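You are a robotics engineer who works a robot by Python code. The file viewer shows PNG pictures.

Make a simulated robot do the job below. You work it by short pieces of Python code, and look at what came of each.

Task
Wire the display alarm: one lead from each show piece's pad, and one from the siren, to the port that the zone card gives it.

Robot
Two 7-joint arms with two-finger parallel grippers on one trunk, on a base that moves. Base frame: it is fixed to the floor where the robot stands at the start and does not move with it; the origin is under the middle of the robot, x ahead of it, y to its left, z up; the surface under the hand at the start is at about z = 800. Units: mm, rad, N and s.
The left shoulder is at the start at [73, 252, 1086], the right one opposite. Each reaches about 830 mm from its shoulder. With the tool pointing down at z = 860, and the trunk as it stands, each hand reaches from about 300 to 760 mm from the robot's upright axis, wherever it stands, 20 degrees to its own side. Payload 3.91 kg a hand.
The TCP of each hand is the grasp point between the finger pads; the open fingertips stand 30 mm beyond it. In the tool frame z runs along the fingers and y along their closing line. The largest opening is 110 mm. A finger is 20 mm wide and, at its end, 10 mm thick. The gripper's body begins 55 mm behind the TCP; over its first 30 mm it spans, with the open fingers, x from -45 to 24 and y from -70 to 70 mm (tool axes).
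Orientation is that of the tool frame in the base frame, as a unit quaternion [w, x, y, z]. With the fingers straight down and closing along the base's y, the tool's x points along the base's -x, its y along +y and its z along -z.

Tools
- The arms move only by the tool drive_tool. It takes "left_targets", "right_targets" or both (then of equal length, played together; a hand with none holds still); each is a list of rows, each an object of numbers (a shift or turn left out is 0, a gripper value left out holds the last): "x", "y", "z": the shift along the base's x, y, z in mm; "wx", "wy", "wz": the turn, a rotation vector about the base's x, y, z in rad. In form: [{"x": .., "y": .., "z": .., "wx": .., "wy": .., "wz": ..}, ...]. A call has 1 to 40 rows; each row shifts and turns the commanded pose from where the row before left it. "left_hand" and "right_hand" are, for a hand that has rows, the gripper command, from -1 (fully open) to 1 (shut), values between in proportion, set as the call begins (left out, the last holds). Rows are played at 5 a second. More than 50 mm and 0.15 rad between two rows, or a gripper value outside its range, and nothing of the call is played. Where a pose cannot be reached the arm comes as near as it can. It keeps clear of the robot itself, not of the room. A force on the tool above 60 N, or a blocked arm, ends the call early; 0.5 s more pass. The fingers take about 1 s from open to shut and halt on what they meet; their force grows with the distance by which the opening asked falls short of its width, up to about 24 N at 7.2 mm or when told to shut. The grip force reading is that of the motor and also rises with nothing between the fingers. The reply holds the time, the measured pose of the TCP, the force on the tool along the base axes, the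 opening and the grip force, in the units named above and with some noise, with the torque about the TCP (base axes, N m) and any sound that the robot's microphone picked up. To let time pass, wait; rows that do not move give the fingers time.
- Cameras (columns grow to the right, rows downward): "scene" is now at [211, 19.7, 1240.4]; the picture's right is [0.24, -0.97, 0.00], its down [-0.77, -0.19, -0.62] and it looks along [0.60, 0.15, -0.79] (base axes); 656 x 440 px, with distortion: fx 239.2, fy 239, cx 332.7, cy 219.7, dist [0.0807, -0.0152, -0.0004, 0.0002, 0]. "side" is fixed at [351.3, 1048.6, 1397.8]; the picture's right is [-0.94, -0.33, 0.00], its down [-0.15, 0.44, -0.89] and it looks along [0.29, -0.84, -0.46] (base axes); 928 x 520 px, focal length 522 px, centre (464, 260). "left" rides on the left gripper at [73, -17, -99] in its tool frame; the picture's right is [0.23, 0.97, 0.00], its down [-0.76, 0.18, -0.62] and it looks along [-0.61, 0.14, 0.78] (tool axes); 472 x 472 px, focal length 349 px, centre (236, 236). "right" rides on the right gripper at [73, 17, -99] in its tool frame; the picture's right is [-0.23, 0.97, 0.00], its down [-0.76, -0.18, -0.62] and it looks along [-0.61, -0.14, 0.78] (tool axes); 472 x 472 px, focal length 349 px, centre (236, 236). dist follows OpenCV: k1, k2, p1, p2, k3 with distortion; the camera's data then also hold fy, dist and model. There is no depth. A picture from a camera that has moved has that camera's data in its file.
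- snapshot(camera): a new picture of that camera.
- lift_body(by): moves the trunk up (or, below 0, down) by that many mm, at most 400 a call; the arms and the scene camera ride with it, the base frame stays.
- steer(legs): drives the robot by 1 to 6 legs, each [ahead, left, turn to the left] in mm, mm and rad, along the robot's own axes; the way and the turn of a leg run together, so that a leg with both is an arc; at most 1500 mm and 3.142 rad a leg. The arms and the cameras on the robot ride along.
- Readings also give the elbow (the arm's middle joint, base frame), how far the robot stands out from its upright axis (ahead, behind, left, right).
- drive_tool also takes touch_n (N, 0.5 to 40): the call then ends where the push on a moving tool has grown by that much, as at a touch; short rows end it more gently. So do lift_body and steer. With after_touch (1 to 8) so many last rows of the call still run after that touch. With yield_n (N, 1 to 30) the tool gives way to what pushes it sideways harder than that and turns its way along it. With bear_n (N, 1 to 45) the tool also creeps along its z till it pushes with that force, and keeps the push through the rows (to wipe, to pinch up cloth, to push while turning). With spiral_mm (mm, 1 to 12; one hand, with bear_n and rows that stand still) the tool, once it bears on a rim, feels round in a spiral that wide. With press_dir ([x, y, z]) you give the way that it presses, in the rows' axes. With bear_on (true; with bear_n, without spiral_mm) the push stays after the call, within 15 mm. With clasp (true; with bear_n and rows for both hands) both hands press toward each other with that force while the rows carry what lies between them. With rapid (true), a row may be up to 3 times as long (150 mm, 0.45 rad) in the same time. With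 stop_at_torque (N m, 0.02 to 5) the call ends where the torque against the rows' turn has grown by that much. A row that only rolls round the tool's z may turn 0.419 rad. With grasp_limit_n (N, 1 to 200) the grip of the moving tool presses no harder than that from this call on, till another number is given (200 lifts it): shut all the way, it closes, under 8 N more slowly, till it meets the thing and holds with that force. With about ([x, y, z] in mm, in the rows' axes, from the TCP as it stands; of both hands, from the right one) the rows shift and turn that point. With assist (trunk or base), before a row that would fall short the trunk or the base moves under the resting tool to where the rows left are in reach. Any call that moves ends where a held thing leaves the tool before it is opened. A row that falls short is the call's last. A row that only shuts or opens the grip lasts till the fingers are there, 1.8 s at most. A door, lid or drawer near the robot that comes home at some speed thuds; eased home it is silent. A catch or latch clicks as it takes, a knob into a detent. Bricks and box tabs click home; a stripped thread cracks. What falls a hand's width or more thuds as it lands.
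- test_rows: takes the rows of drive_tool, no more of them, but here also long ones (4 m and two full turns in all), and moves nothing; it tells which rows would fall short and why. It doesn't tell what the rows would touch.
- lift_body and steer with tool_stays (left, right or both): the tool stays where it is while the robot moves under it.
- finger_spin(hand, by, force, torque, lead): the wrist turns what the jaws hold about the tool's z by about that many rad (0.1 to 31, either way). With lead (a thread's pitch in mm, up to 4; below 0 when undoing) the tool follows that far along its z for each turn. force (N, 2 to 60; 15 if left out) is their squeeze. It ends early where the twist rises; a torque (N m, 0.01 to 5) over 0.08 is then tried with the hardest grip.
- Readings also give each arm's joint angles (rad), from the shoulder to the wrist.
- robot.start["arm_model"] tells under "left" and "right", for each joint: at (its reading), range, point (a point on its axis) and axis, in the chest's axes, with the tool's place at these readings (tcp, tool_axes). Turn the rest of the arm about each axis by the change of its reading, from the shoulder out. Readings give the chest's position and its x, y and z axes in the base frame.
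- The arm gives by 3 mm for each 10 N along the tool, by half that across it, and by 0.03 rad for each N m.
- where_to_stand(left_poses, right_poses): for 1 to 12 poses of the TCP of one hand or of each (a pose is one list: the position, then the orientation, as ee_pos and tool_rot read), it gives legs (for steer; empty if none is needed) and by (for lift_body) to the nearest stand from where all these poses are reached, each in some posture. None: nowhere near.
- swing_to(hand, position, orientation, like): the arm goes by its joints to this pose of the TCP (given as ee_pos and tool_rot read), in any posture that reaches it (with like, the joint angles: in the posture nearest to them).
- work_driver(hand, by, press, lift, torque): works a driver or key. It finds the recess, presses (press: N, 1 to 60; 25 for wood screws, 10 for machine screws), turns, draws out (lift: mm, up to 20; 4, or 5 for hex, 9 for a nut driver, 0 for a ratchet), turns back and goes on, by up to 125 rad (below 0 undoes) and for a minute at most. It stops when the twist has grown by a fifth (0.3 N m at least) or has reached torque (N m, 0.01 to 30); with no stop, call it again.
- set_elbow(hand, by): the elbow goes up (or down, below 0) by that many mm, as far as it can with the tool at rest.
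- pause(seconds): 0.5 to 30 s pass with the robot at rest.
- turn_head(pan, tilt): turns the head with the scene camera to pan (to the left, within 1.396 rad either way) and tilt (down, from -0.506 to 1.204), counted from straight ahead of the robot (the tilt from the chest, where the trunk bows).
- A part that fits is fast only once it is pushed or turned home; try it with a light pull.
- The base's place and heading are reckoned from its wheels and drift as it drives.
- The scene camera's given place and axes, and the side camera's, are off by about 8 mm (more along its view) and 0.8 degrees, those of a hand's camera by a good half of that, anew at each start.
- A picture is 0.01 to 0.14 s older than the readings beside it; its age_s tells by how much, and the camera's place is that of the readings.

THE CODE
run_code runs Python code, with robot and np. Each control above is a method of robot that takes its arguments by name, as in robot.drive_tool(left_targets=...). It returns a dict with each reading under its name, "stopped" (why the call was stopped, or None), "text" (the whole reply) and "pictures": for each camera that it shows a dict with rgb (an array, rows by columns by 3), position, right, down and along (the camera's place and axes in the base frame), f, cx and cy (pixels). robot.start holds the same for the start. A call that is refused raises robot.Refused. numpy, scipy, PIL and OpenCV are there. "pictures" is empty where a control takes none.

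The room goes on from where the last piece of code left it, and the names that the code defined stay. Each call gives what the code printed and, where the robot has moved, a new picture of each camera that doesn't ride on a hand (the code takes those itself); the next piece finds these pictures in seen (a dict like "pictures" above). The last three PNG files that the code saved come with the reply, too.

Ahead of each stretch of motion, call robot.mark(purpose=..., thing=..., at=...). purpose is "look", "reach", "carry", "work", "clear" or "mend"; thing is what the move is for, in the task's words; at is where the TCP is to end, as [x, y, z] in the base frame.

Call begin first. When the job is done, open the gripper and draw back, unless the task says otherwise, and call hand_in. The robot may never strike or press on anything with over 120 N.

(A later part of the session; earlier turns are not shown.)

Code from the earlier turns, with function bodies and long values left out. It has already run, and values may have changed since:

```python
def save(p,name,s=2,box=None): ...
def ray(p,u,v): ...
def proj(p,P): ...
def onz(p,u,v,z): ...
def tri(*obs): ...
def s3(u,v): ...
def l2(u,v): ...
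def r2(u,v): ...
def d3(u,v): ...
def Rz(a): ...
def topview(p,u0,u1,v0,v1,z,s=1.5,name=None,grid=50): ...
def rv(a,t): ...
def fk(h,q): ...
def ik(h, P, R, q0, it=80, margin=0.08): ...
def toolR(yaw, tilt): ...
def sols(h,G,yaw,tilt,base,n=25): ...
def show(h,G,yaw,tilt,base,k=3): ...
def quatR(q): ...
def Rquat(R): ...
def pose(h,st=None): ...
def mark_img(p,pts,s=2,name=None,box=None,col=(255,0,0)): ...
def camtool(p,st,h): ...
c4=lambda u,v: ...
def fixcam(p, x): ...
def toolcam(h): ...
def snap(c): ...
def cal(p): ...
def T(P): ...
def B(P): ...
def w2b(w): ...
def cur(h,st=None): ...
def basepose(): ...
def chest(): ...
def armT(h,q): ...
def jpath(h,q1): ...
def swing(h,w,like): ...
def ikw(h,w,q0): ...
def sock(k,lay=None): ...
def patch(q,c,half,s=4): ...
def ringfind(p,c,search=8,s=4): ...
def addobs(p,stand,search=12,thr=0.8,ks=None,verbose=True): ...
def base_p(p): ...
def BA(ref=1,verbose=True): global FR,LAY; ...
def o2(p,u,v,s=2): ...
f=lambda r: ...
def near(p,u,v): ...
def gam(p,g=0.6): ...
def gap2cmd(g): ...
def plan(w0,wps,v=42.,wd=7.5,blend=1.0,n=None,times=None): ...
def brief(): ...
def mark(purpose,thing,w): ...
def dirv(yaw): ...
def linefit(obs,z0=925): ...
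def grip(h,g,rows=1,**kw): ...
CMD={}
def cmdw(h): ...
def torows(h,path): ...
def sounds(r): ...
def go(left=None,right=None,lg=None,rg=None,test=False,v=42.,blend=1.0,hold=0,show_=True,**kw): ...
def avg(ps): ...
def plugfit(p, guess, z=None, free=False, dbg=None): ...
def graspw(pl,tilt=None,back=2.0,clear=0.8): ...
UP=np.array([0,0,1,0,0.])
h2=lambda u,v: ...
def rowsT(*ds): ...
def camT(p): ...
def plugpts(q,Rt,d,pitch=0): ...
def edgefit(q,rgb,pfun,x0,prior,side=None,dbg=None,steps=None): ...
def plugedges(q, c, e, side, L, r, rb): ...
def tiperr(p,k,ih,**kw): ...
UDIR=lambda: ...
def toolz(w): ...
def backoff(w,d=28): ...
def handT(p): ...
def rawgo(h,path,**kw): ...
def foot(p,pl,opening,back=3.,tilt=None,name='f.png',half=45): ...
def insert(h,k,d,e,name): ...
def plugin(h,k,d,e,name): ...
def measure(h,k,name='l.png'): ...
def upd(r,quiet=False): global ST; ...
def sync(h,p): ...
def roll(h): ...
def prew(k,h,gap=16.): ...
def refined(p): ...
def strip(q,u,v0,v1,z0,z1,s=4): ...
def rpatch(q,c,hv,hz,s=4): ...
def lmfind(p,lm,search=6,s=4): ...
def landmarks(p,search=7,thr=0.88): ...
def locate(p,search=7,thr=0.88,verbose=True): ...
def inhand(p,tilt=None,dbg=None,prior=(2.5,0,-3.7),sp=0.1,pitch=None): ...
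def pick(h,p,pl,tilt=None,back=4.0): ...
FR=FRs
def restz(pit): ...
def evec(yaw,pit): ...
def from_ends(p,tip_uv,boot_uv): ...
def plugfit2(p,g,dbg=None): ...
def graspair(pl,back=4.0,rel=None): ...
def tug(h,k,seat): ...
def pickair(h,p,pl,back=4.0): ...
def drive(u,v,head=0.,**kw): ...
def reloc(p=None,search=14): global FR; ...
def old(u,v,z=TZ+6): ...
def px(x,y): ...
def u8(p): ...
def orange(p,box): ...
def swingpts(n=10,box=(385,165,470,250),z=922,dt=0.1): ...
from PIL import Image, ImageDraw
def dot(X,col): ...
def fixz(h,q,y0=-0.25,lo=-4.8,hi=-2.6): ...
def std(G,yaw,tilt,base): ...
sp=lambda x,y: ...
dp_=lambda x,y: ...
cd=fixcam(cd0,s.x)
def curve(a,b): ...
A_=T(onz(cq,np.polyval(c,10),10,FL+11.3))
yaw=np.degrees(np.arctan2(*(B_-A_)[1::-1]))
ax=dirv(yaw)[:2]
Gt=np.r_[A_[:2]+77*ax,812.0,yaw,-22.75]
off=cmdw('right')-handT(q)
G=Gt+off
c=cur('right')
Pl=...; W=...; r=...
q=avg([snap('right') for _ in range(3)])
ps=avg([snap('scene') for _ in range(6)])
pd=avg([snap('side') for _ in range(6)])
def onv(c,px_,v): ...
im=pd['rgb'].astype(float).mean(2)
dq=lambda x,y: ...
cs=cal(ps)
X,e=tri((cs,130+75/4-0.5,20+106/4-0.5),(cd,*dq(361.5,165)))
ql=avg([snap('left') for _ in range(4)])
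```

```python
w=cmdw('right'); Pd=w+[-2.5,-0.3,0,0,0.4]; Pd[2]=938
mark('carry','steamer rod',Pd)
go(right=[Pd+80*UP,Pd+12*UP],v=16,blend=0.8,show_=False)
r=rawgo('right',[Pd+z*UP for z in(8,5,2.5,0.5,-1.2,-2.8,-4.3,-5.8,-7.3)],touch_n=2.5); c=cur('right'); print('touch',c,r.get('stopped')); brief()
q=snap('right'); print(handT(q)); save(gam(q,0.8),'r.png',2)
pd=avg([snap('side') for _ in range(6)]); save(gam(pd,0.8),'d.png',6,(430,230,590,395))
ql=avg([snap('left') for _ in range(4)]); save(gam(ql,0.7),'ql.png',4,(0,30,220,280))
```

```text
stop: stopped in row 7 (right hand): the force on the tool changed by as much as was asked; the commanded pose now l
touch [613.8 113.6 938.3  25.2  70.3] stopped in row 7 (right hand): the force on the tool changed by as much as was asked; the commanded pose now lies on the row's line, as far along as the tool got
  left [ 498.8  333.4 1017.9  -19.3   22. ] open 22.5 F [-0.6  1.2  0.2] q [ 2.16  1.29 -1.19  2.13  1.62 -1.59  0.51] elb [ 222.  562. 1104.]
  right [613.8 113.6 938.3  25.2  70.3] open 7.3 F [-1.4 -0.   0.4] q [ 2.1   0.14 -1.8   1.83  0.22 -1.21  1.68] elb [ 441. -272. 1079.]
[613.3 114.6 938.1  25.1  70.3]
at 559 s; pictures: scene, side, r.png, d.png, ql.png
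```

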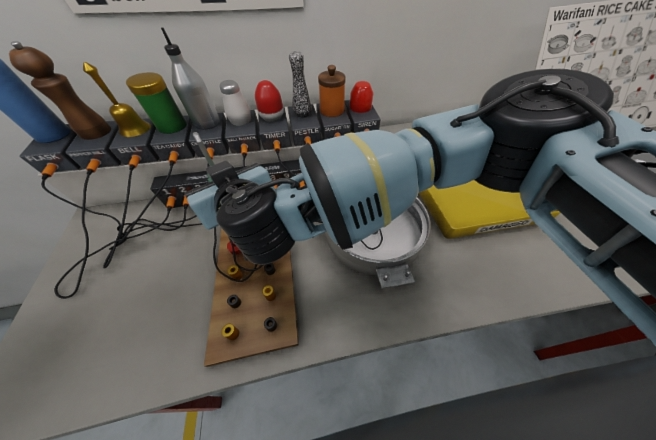

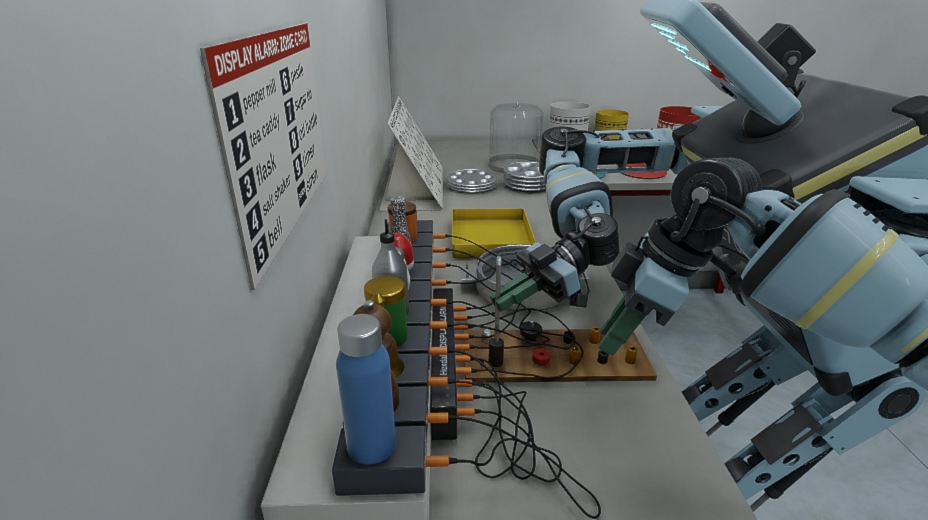

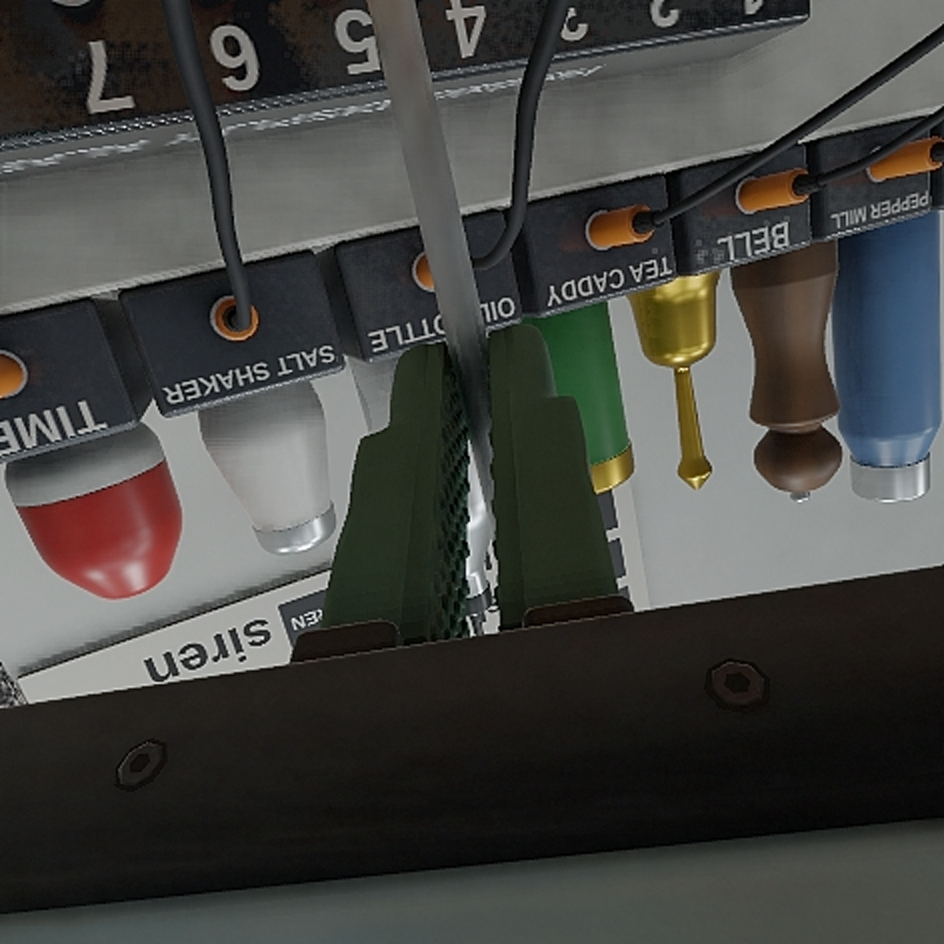

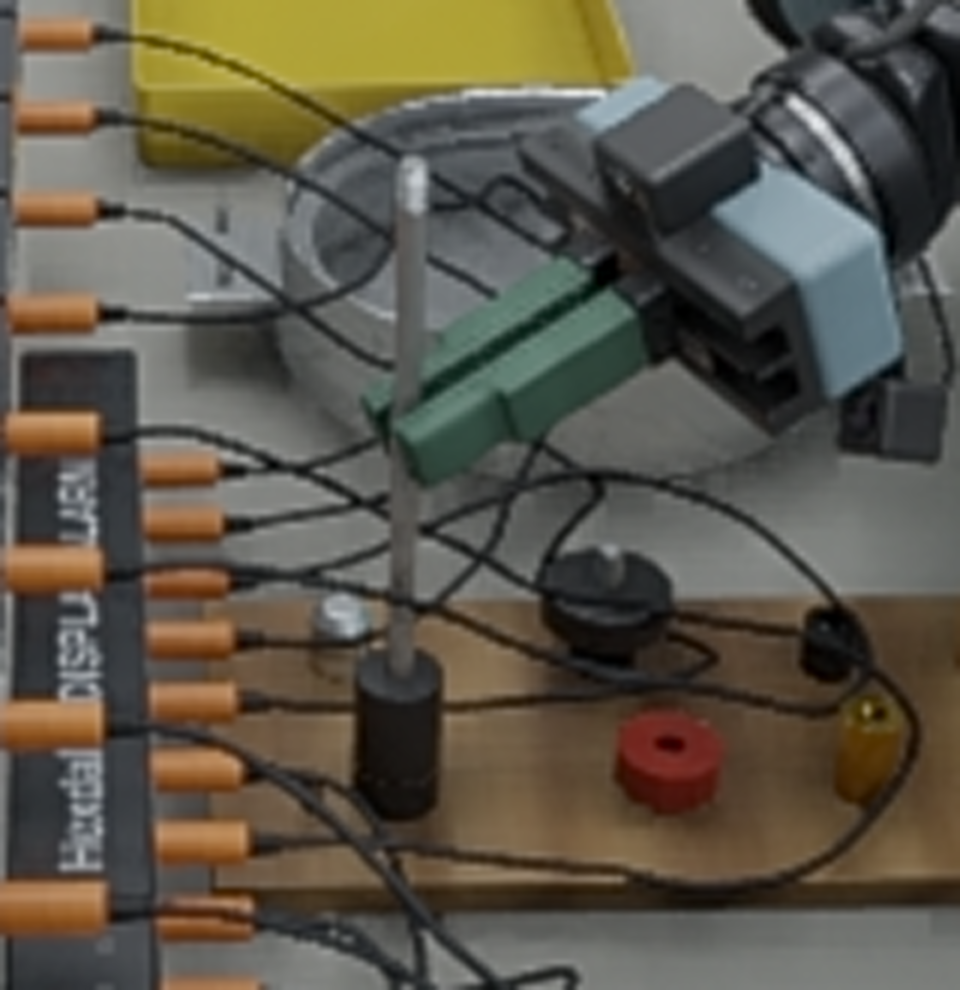

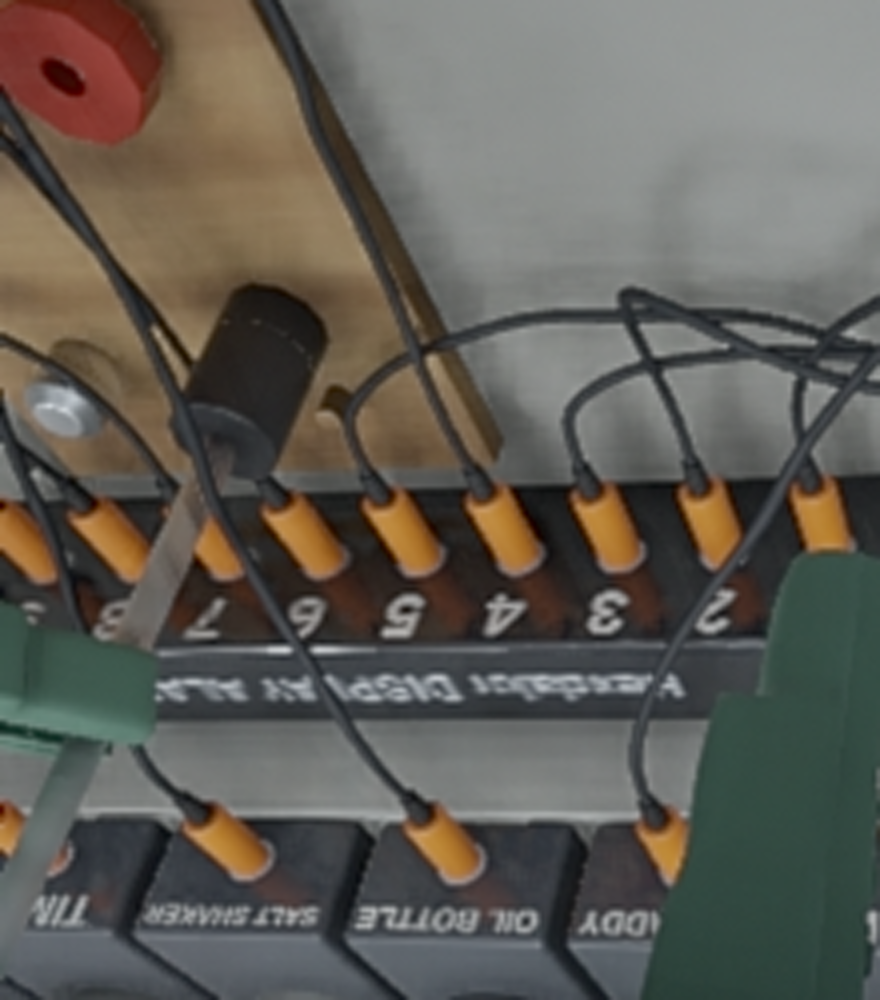

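```python
mark('clear','steamer rod',backoff(cur('right'),110))
grip('right',26)
q=snap('right'); save(gam(q,0.8),'r.png',2)
pd=avg([snap('side') for _ in range(4)]); save(gam(pd,0.8),'d.png',6,(430,230,590,395))
```

```text
right open 26.3 grip 0.1 F [-0.6  0.2  0. ] t 559.7
at 560 s; pictures: scene, side, r.png, d.png
```

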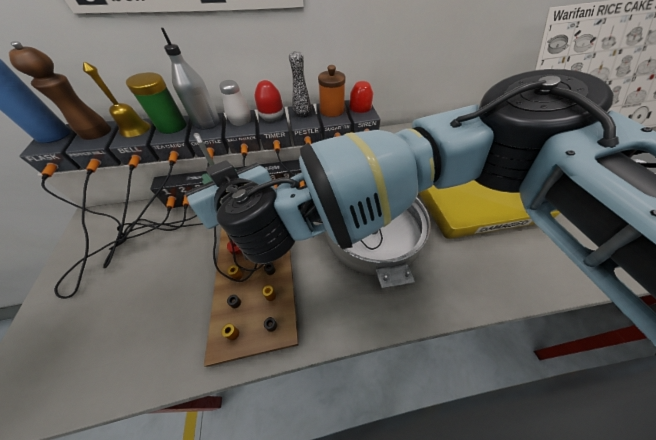

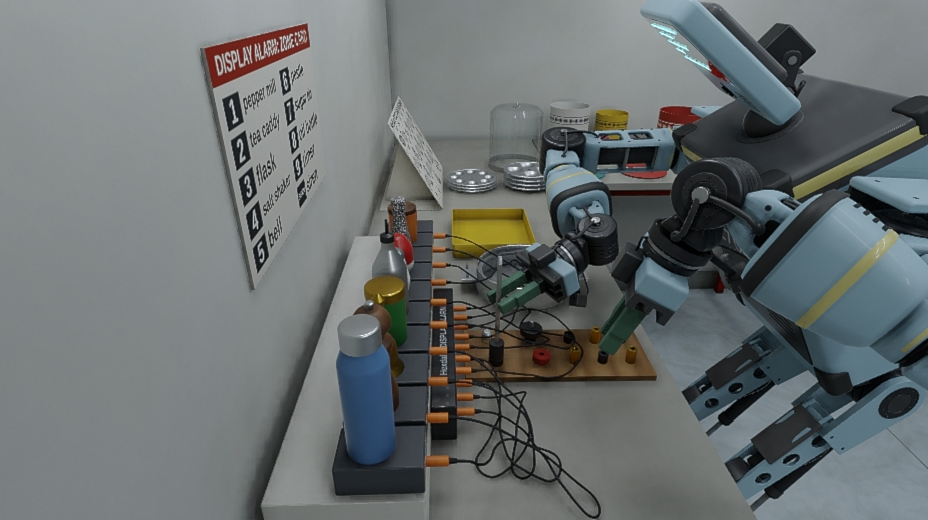

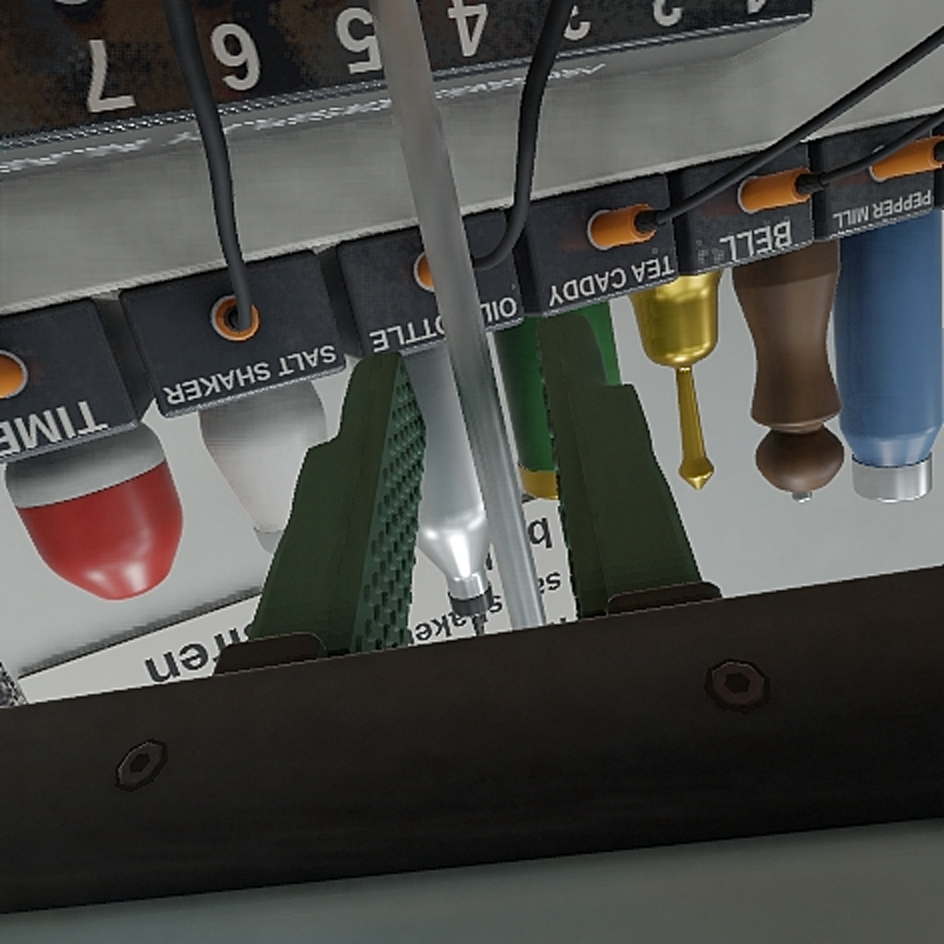

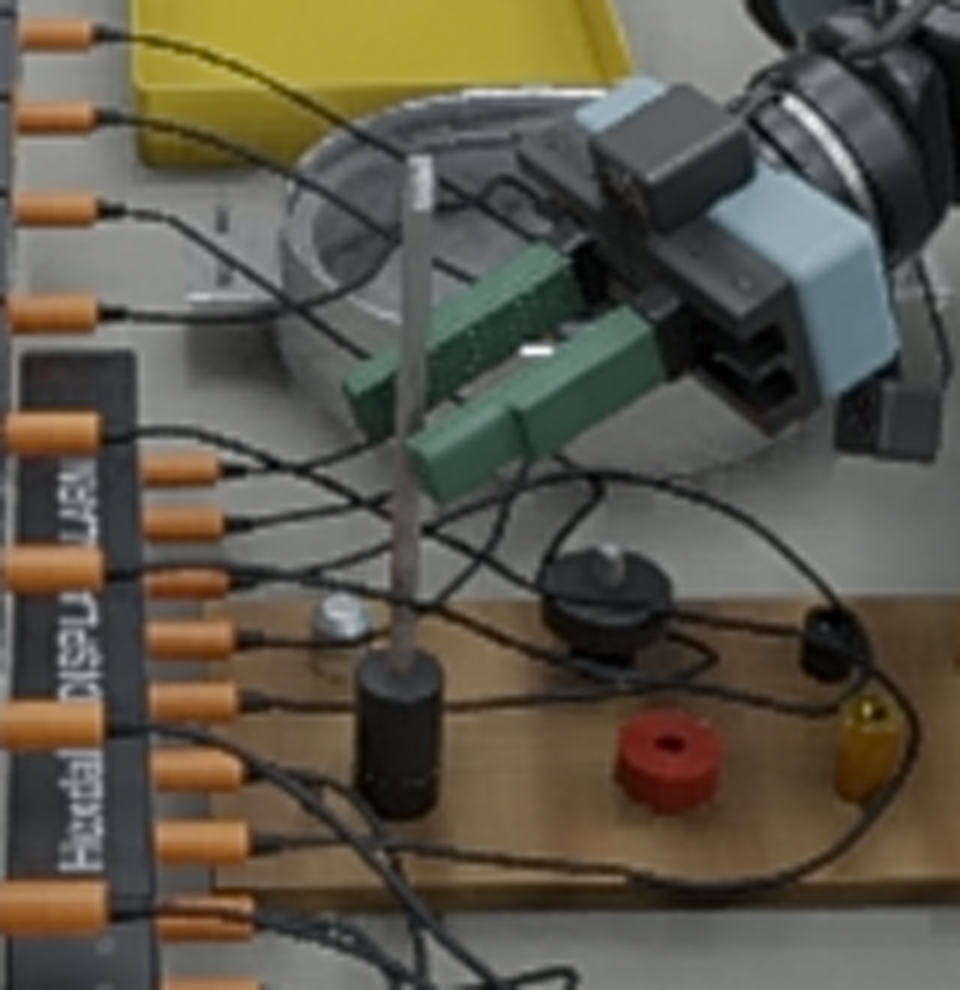

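```python
w=cmdw('right')
W=[backoff(w,45),backoff(w,80)+[0,-10,12,0,-2],[480,-130,1030,22,50],[450,-330,1040,20,35]]
r=go(right=W,v=36,blend=0.9,test=True)
if 'every row' in r['text']:
    mark('clear','steamer rod',W[-1])
    go(right=W,v=36,blend=0.9,hold=1)
    ps=avg([snap('scene') for _ in range(8)]); save(gam(ps,0.8),'s.png',3.4,(0,20,420,330))
    pd=avg([snap('side') for _ in range(8)]); save(gam(pd,0.8),'d.png',3.5,(320,180,680,520))
    ql=avg([snap('left') for _ in range(4)]); save(gam(ql,0.7),'ql.png',2)
```

```text
17 rows: right hand would fall short: row 9, 10, 11, 12, 13, 15 (row 9: joint 4 at its end (1 is at the shoulder); short by 12.0 mm and 0.017 rad; another posture of the arm reaches the last pose; with assist the robot looks for a place from which the rows are in reach)
at 560 s; pictures: scene, side
```

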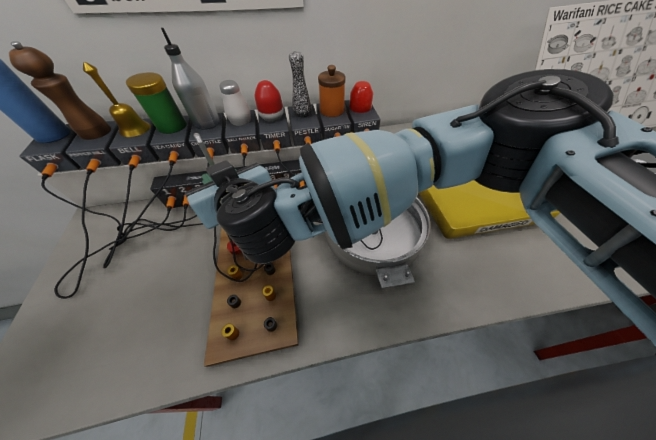

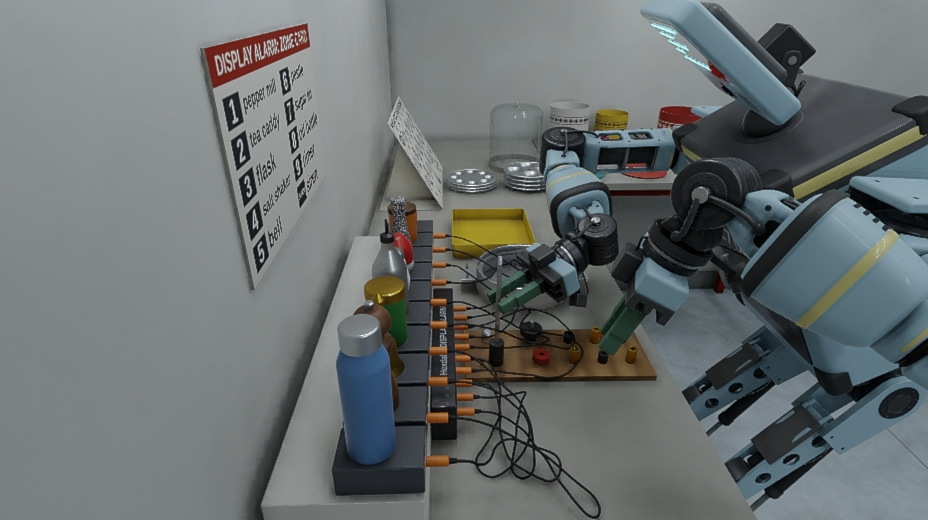

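```python
W=[backoff(w,45),backoff(w,70)+[0,-12,12,0,-4],[535,-120,1020,22,42],[510,-330,1030,20,24]]
r=go(right=W,v=36,blend=0.9,test=True)
if 'every row' in r['text']:
    mark('clear','steamer rod',W[-1])
    go(right=W,v=36,blend=0.9,hold=1)
    ps=avg([snap('scene') for _ in range(8)]); save(gam(ps,0.8),'s.png',3.4,(0,20,420,330))
    pd=avg([snap('side') for _ in range(8)]); save(gam(pd,0.8),'d.png',3.5,(320,180,680,520))
    ql=avg([snap('left') for _ in range(4)]); save(gam(ql,0.7),'ql.png',2)
```

```text
16 rows: every row is in reach
  left [ 498.9  333.4 1018.   -19.3   22. ] open 22.5 F [-0.6  0.1  0.8] q [ 2.15  1.3  -1.2   2.13  1.62 -1.58  0.51] elb [ 222.  564. 1107.]
  right [ 511.2 -329.6 1032.    19.9   24.3] open 26.3 F [ 0.1 -0.7 -0.7] q [ 2.44  1.29 -1.49  2.12  1.66 -1.49  0.52] elb [ 220. -569. 1129.]
at 564 s; pictures: scene, side, s.png, d.png, ql.png
```

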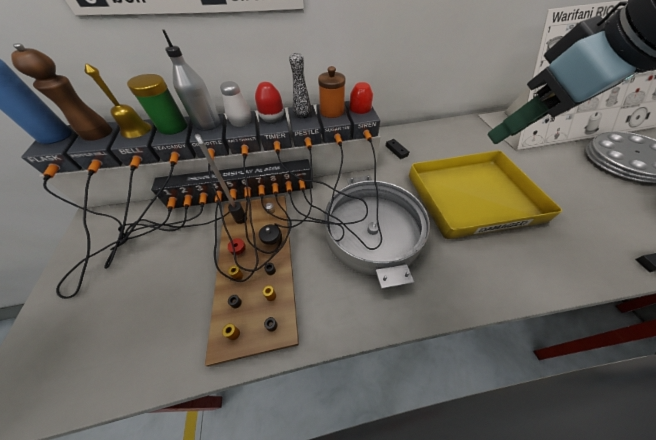

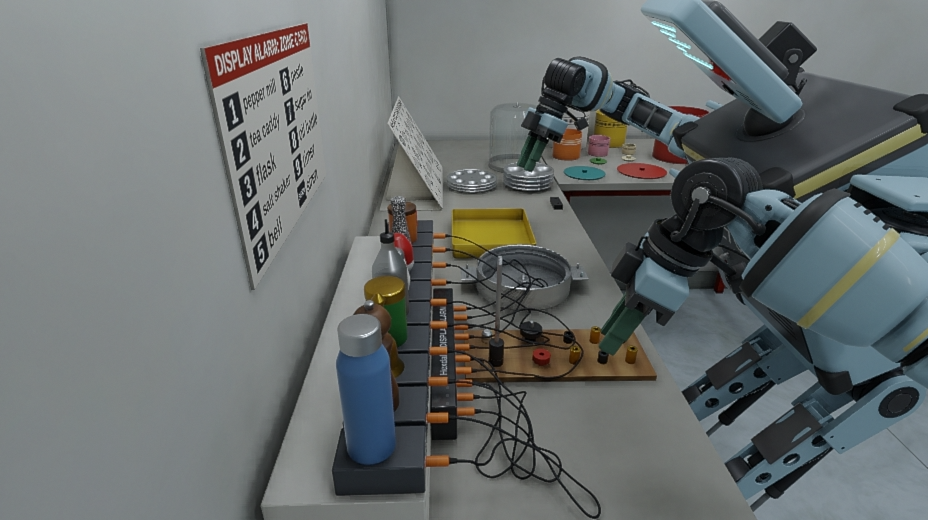

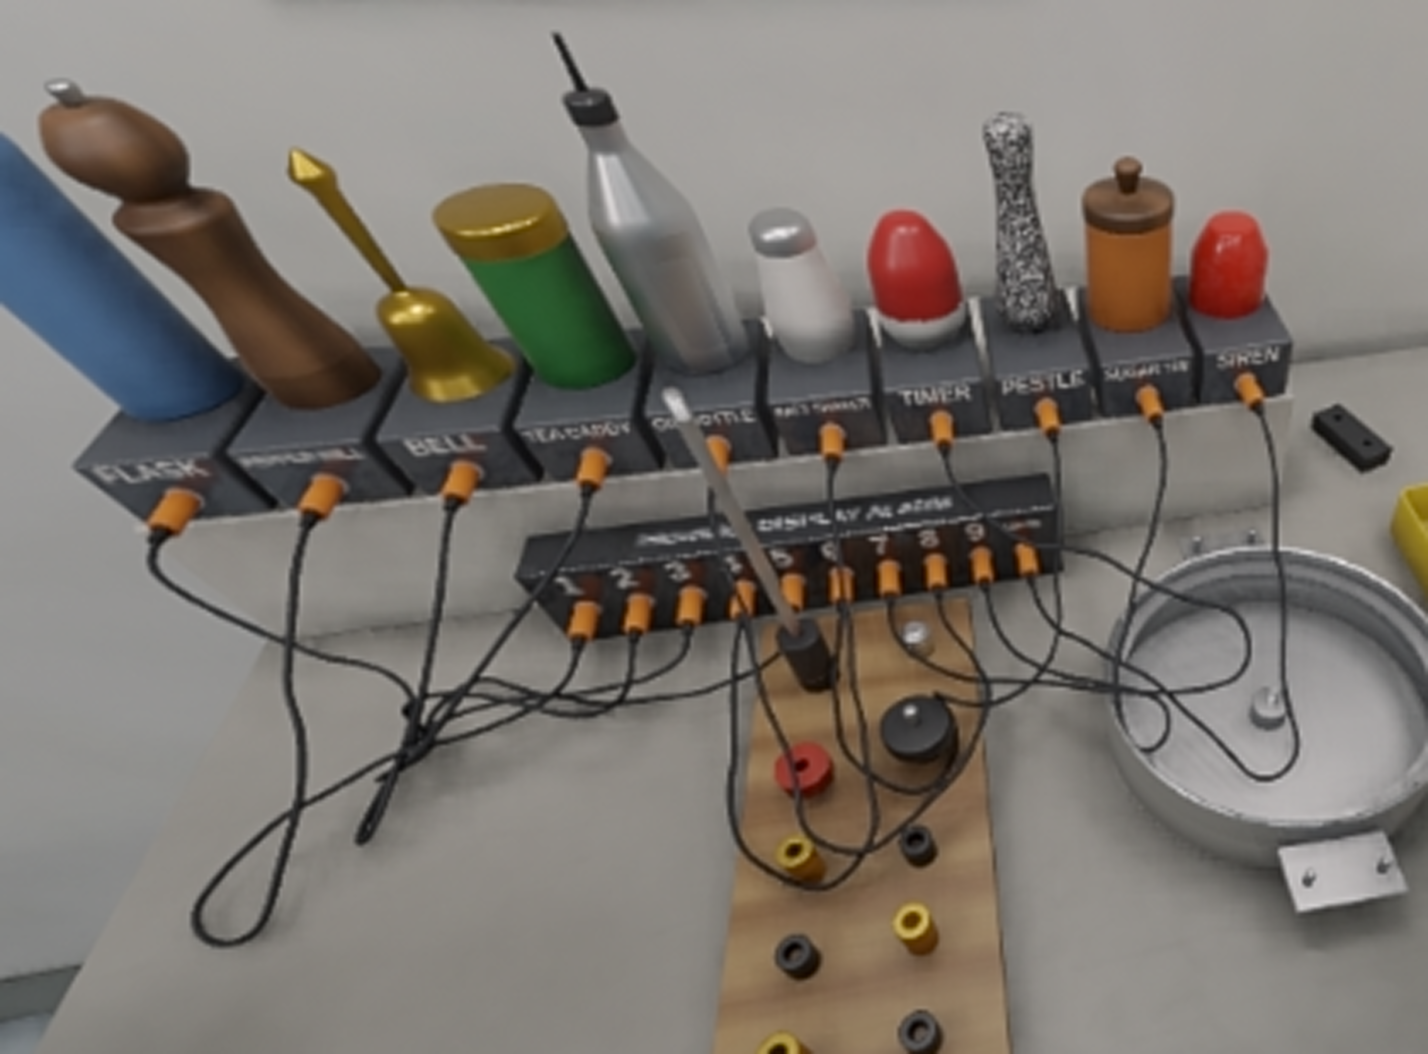

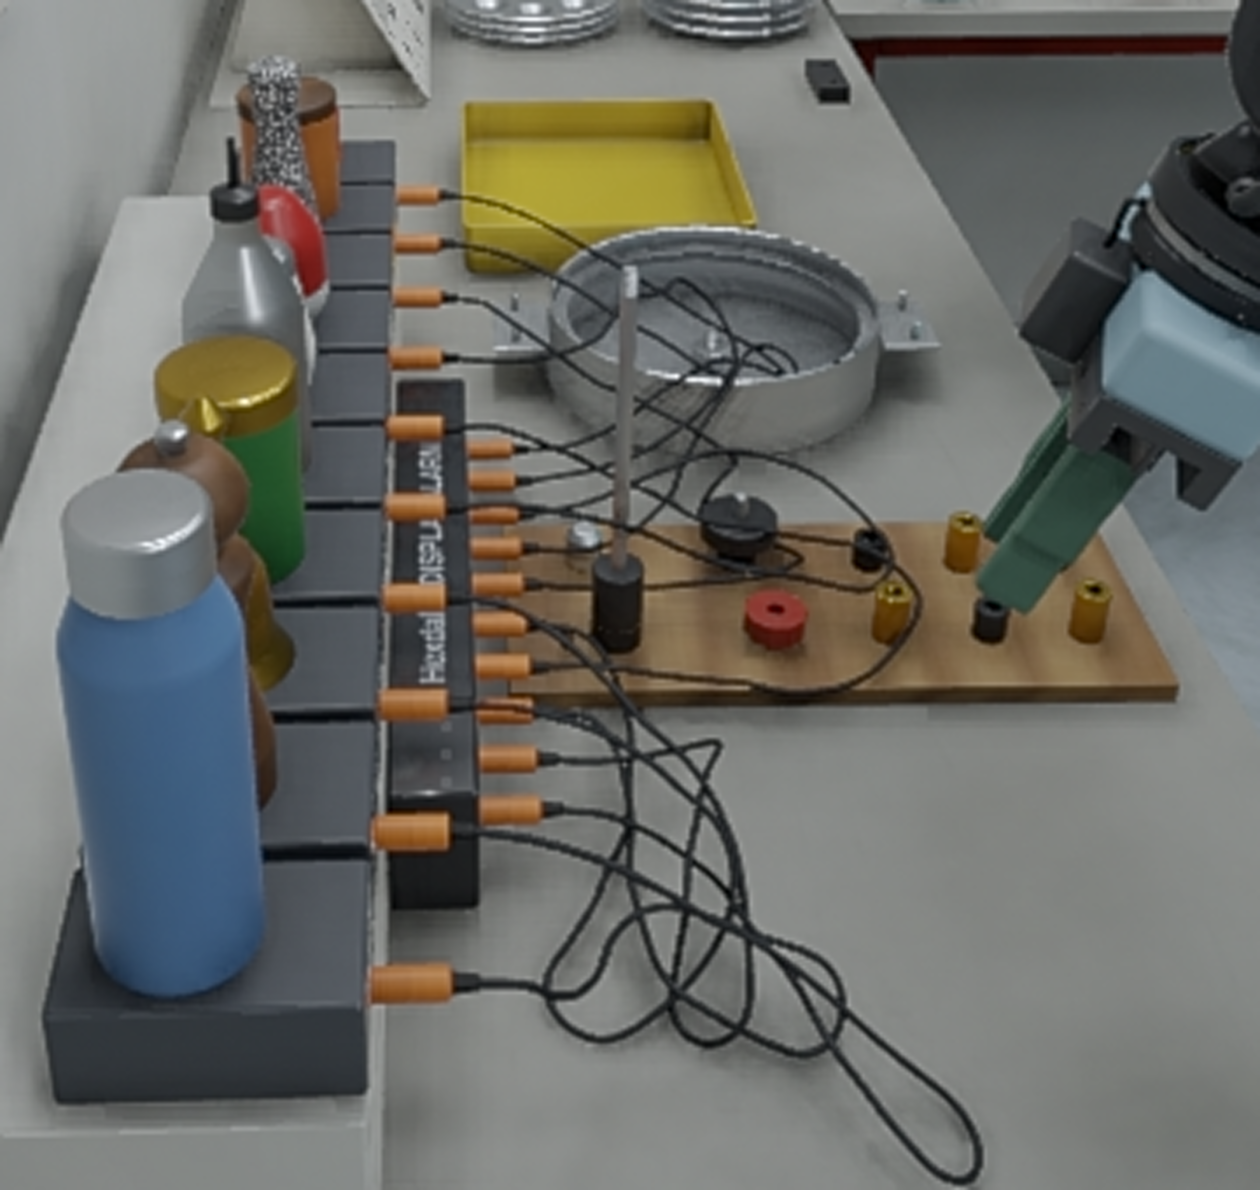

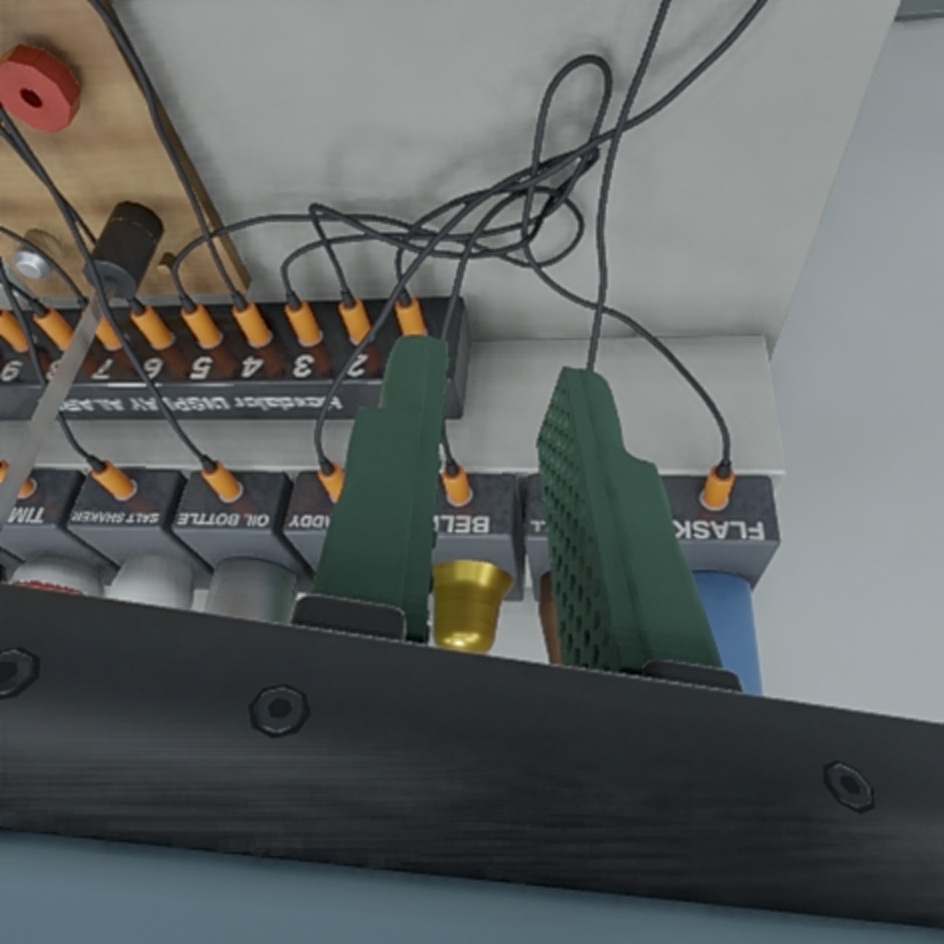

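```python
a=robot.start['pictures']['side']['rgb']; b_=np.clip(pd['rgb'],0,255).astype(np.uint8)
box=(320,85,700,500); I=Image.new('RGB',(2*380*2,415*2))
for i,x in enumerate((a,b_)): I.paste(Image.fromarray(x).crop(box).resize((760,830),Image.BICUBIC),(760*i,0))
I.save('cmp.png')
cs=cal(ps); X,e=tri((cs,674/3.4-0.5,20+394/3.4-0.5),(cd,320+630/3.5-0.5,180+270/3.5-0.5)); print('rod top',T(X),e,'foot',onv(cd,(320+616/3.5-0.5,180+640/3.5-0.5),115.3))
save(gam(pd,0.8),'card.png',4,(190,15,330,300))
```

```text
rod top [ 615.2  112.3 1020.4] [0.5, 0.5] foot [616.  115.3 812.8]
at 564 s; pictures: cmp.png, card.png
```

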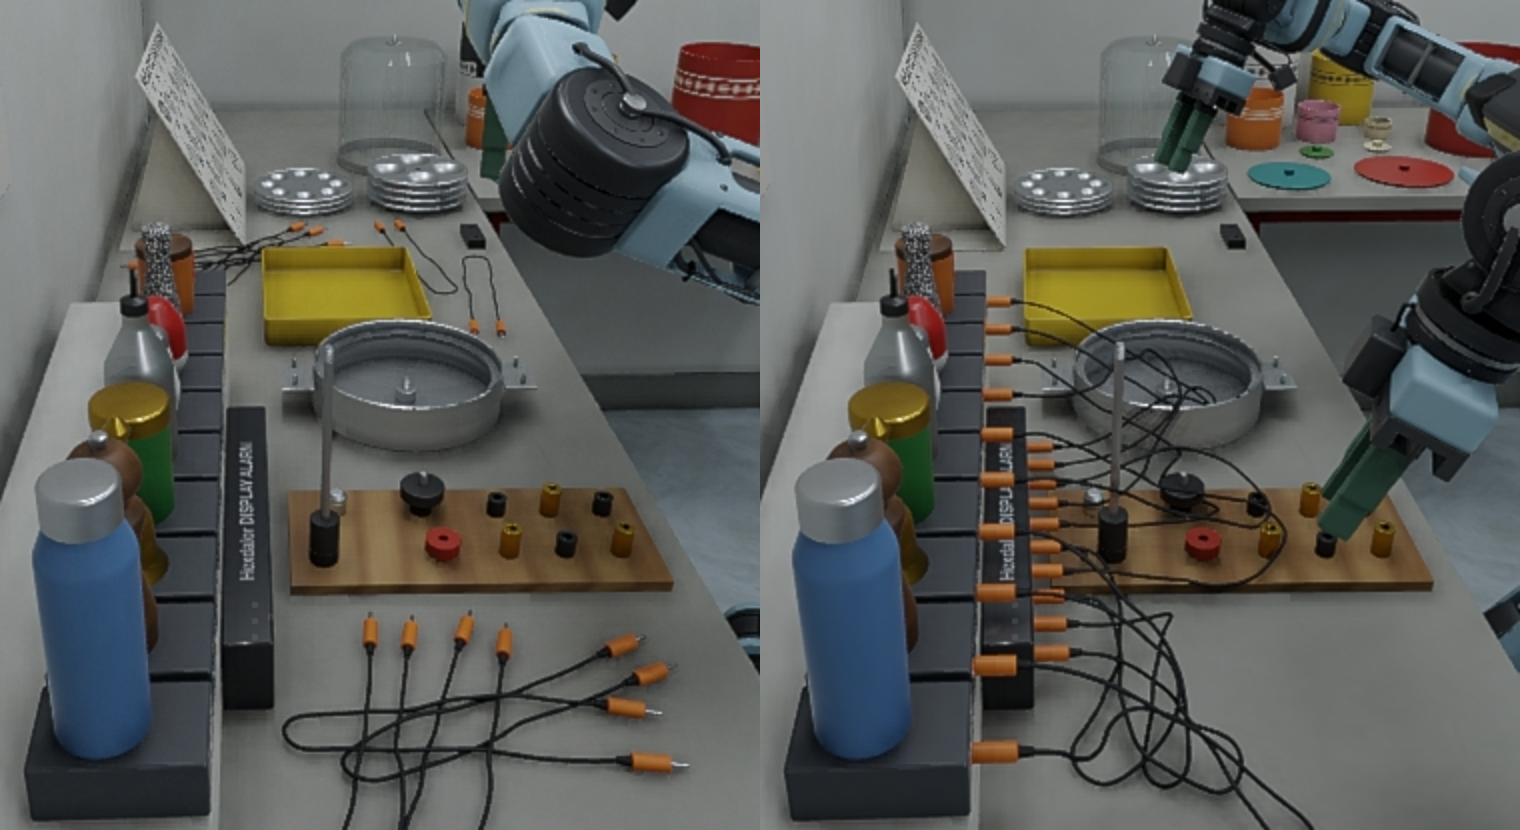

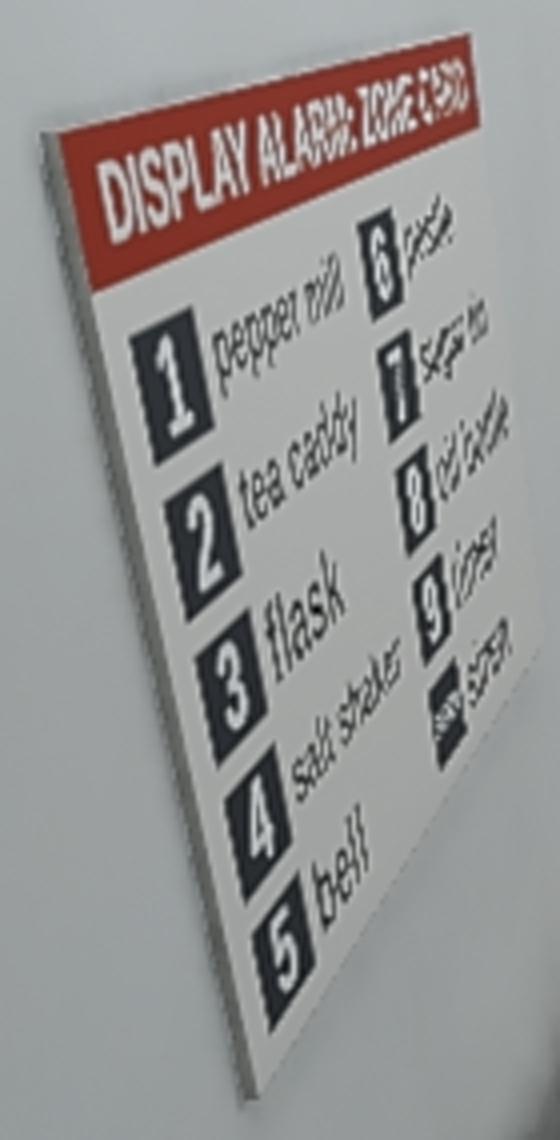

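Request:
hand_in()

```text
Handed in.
```

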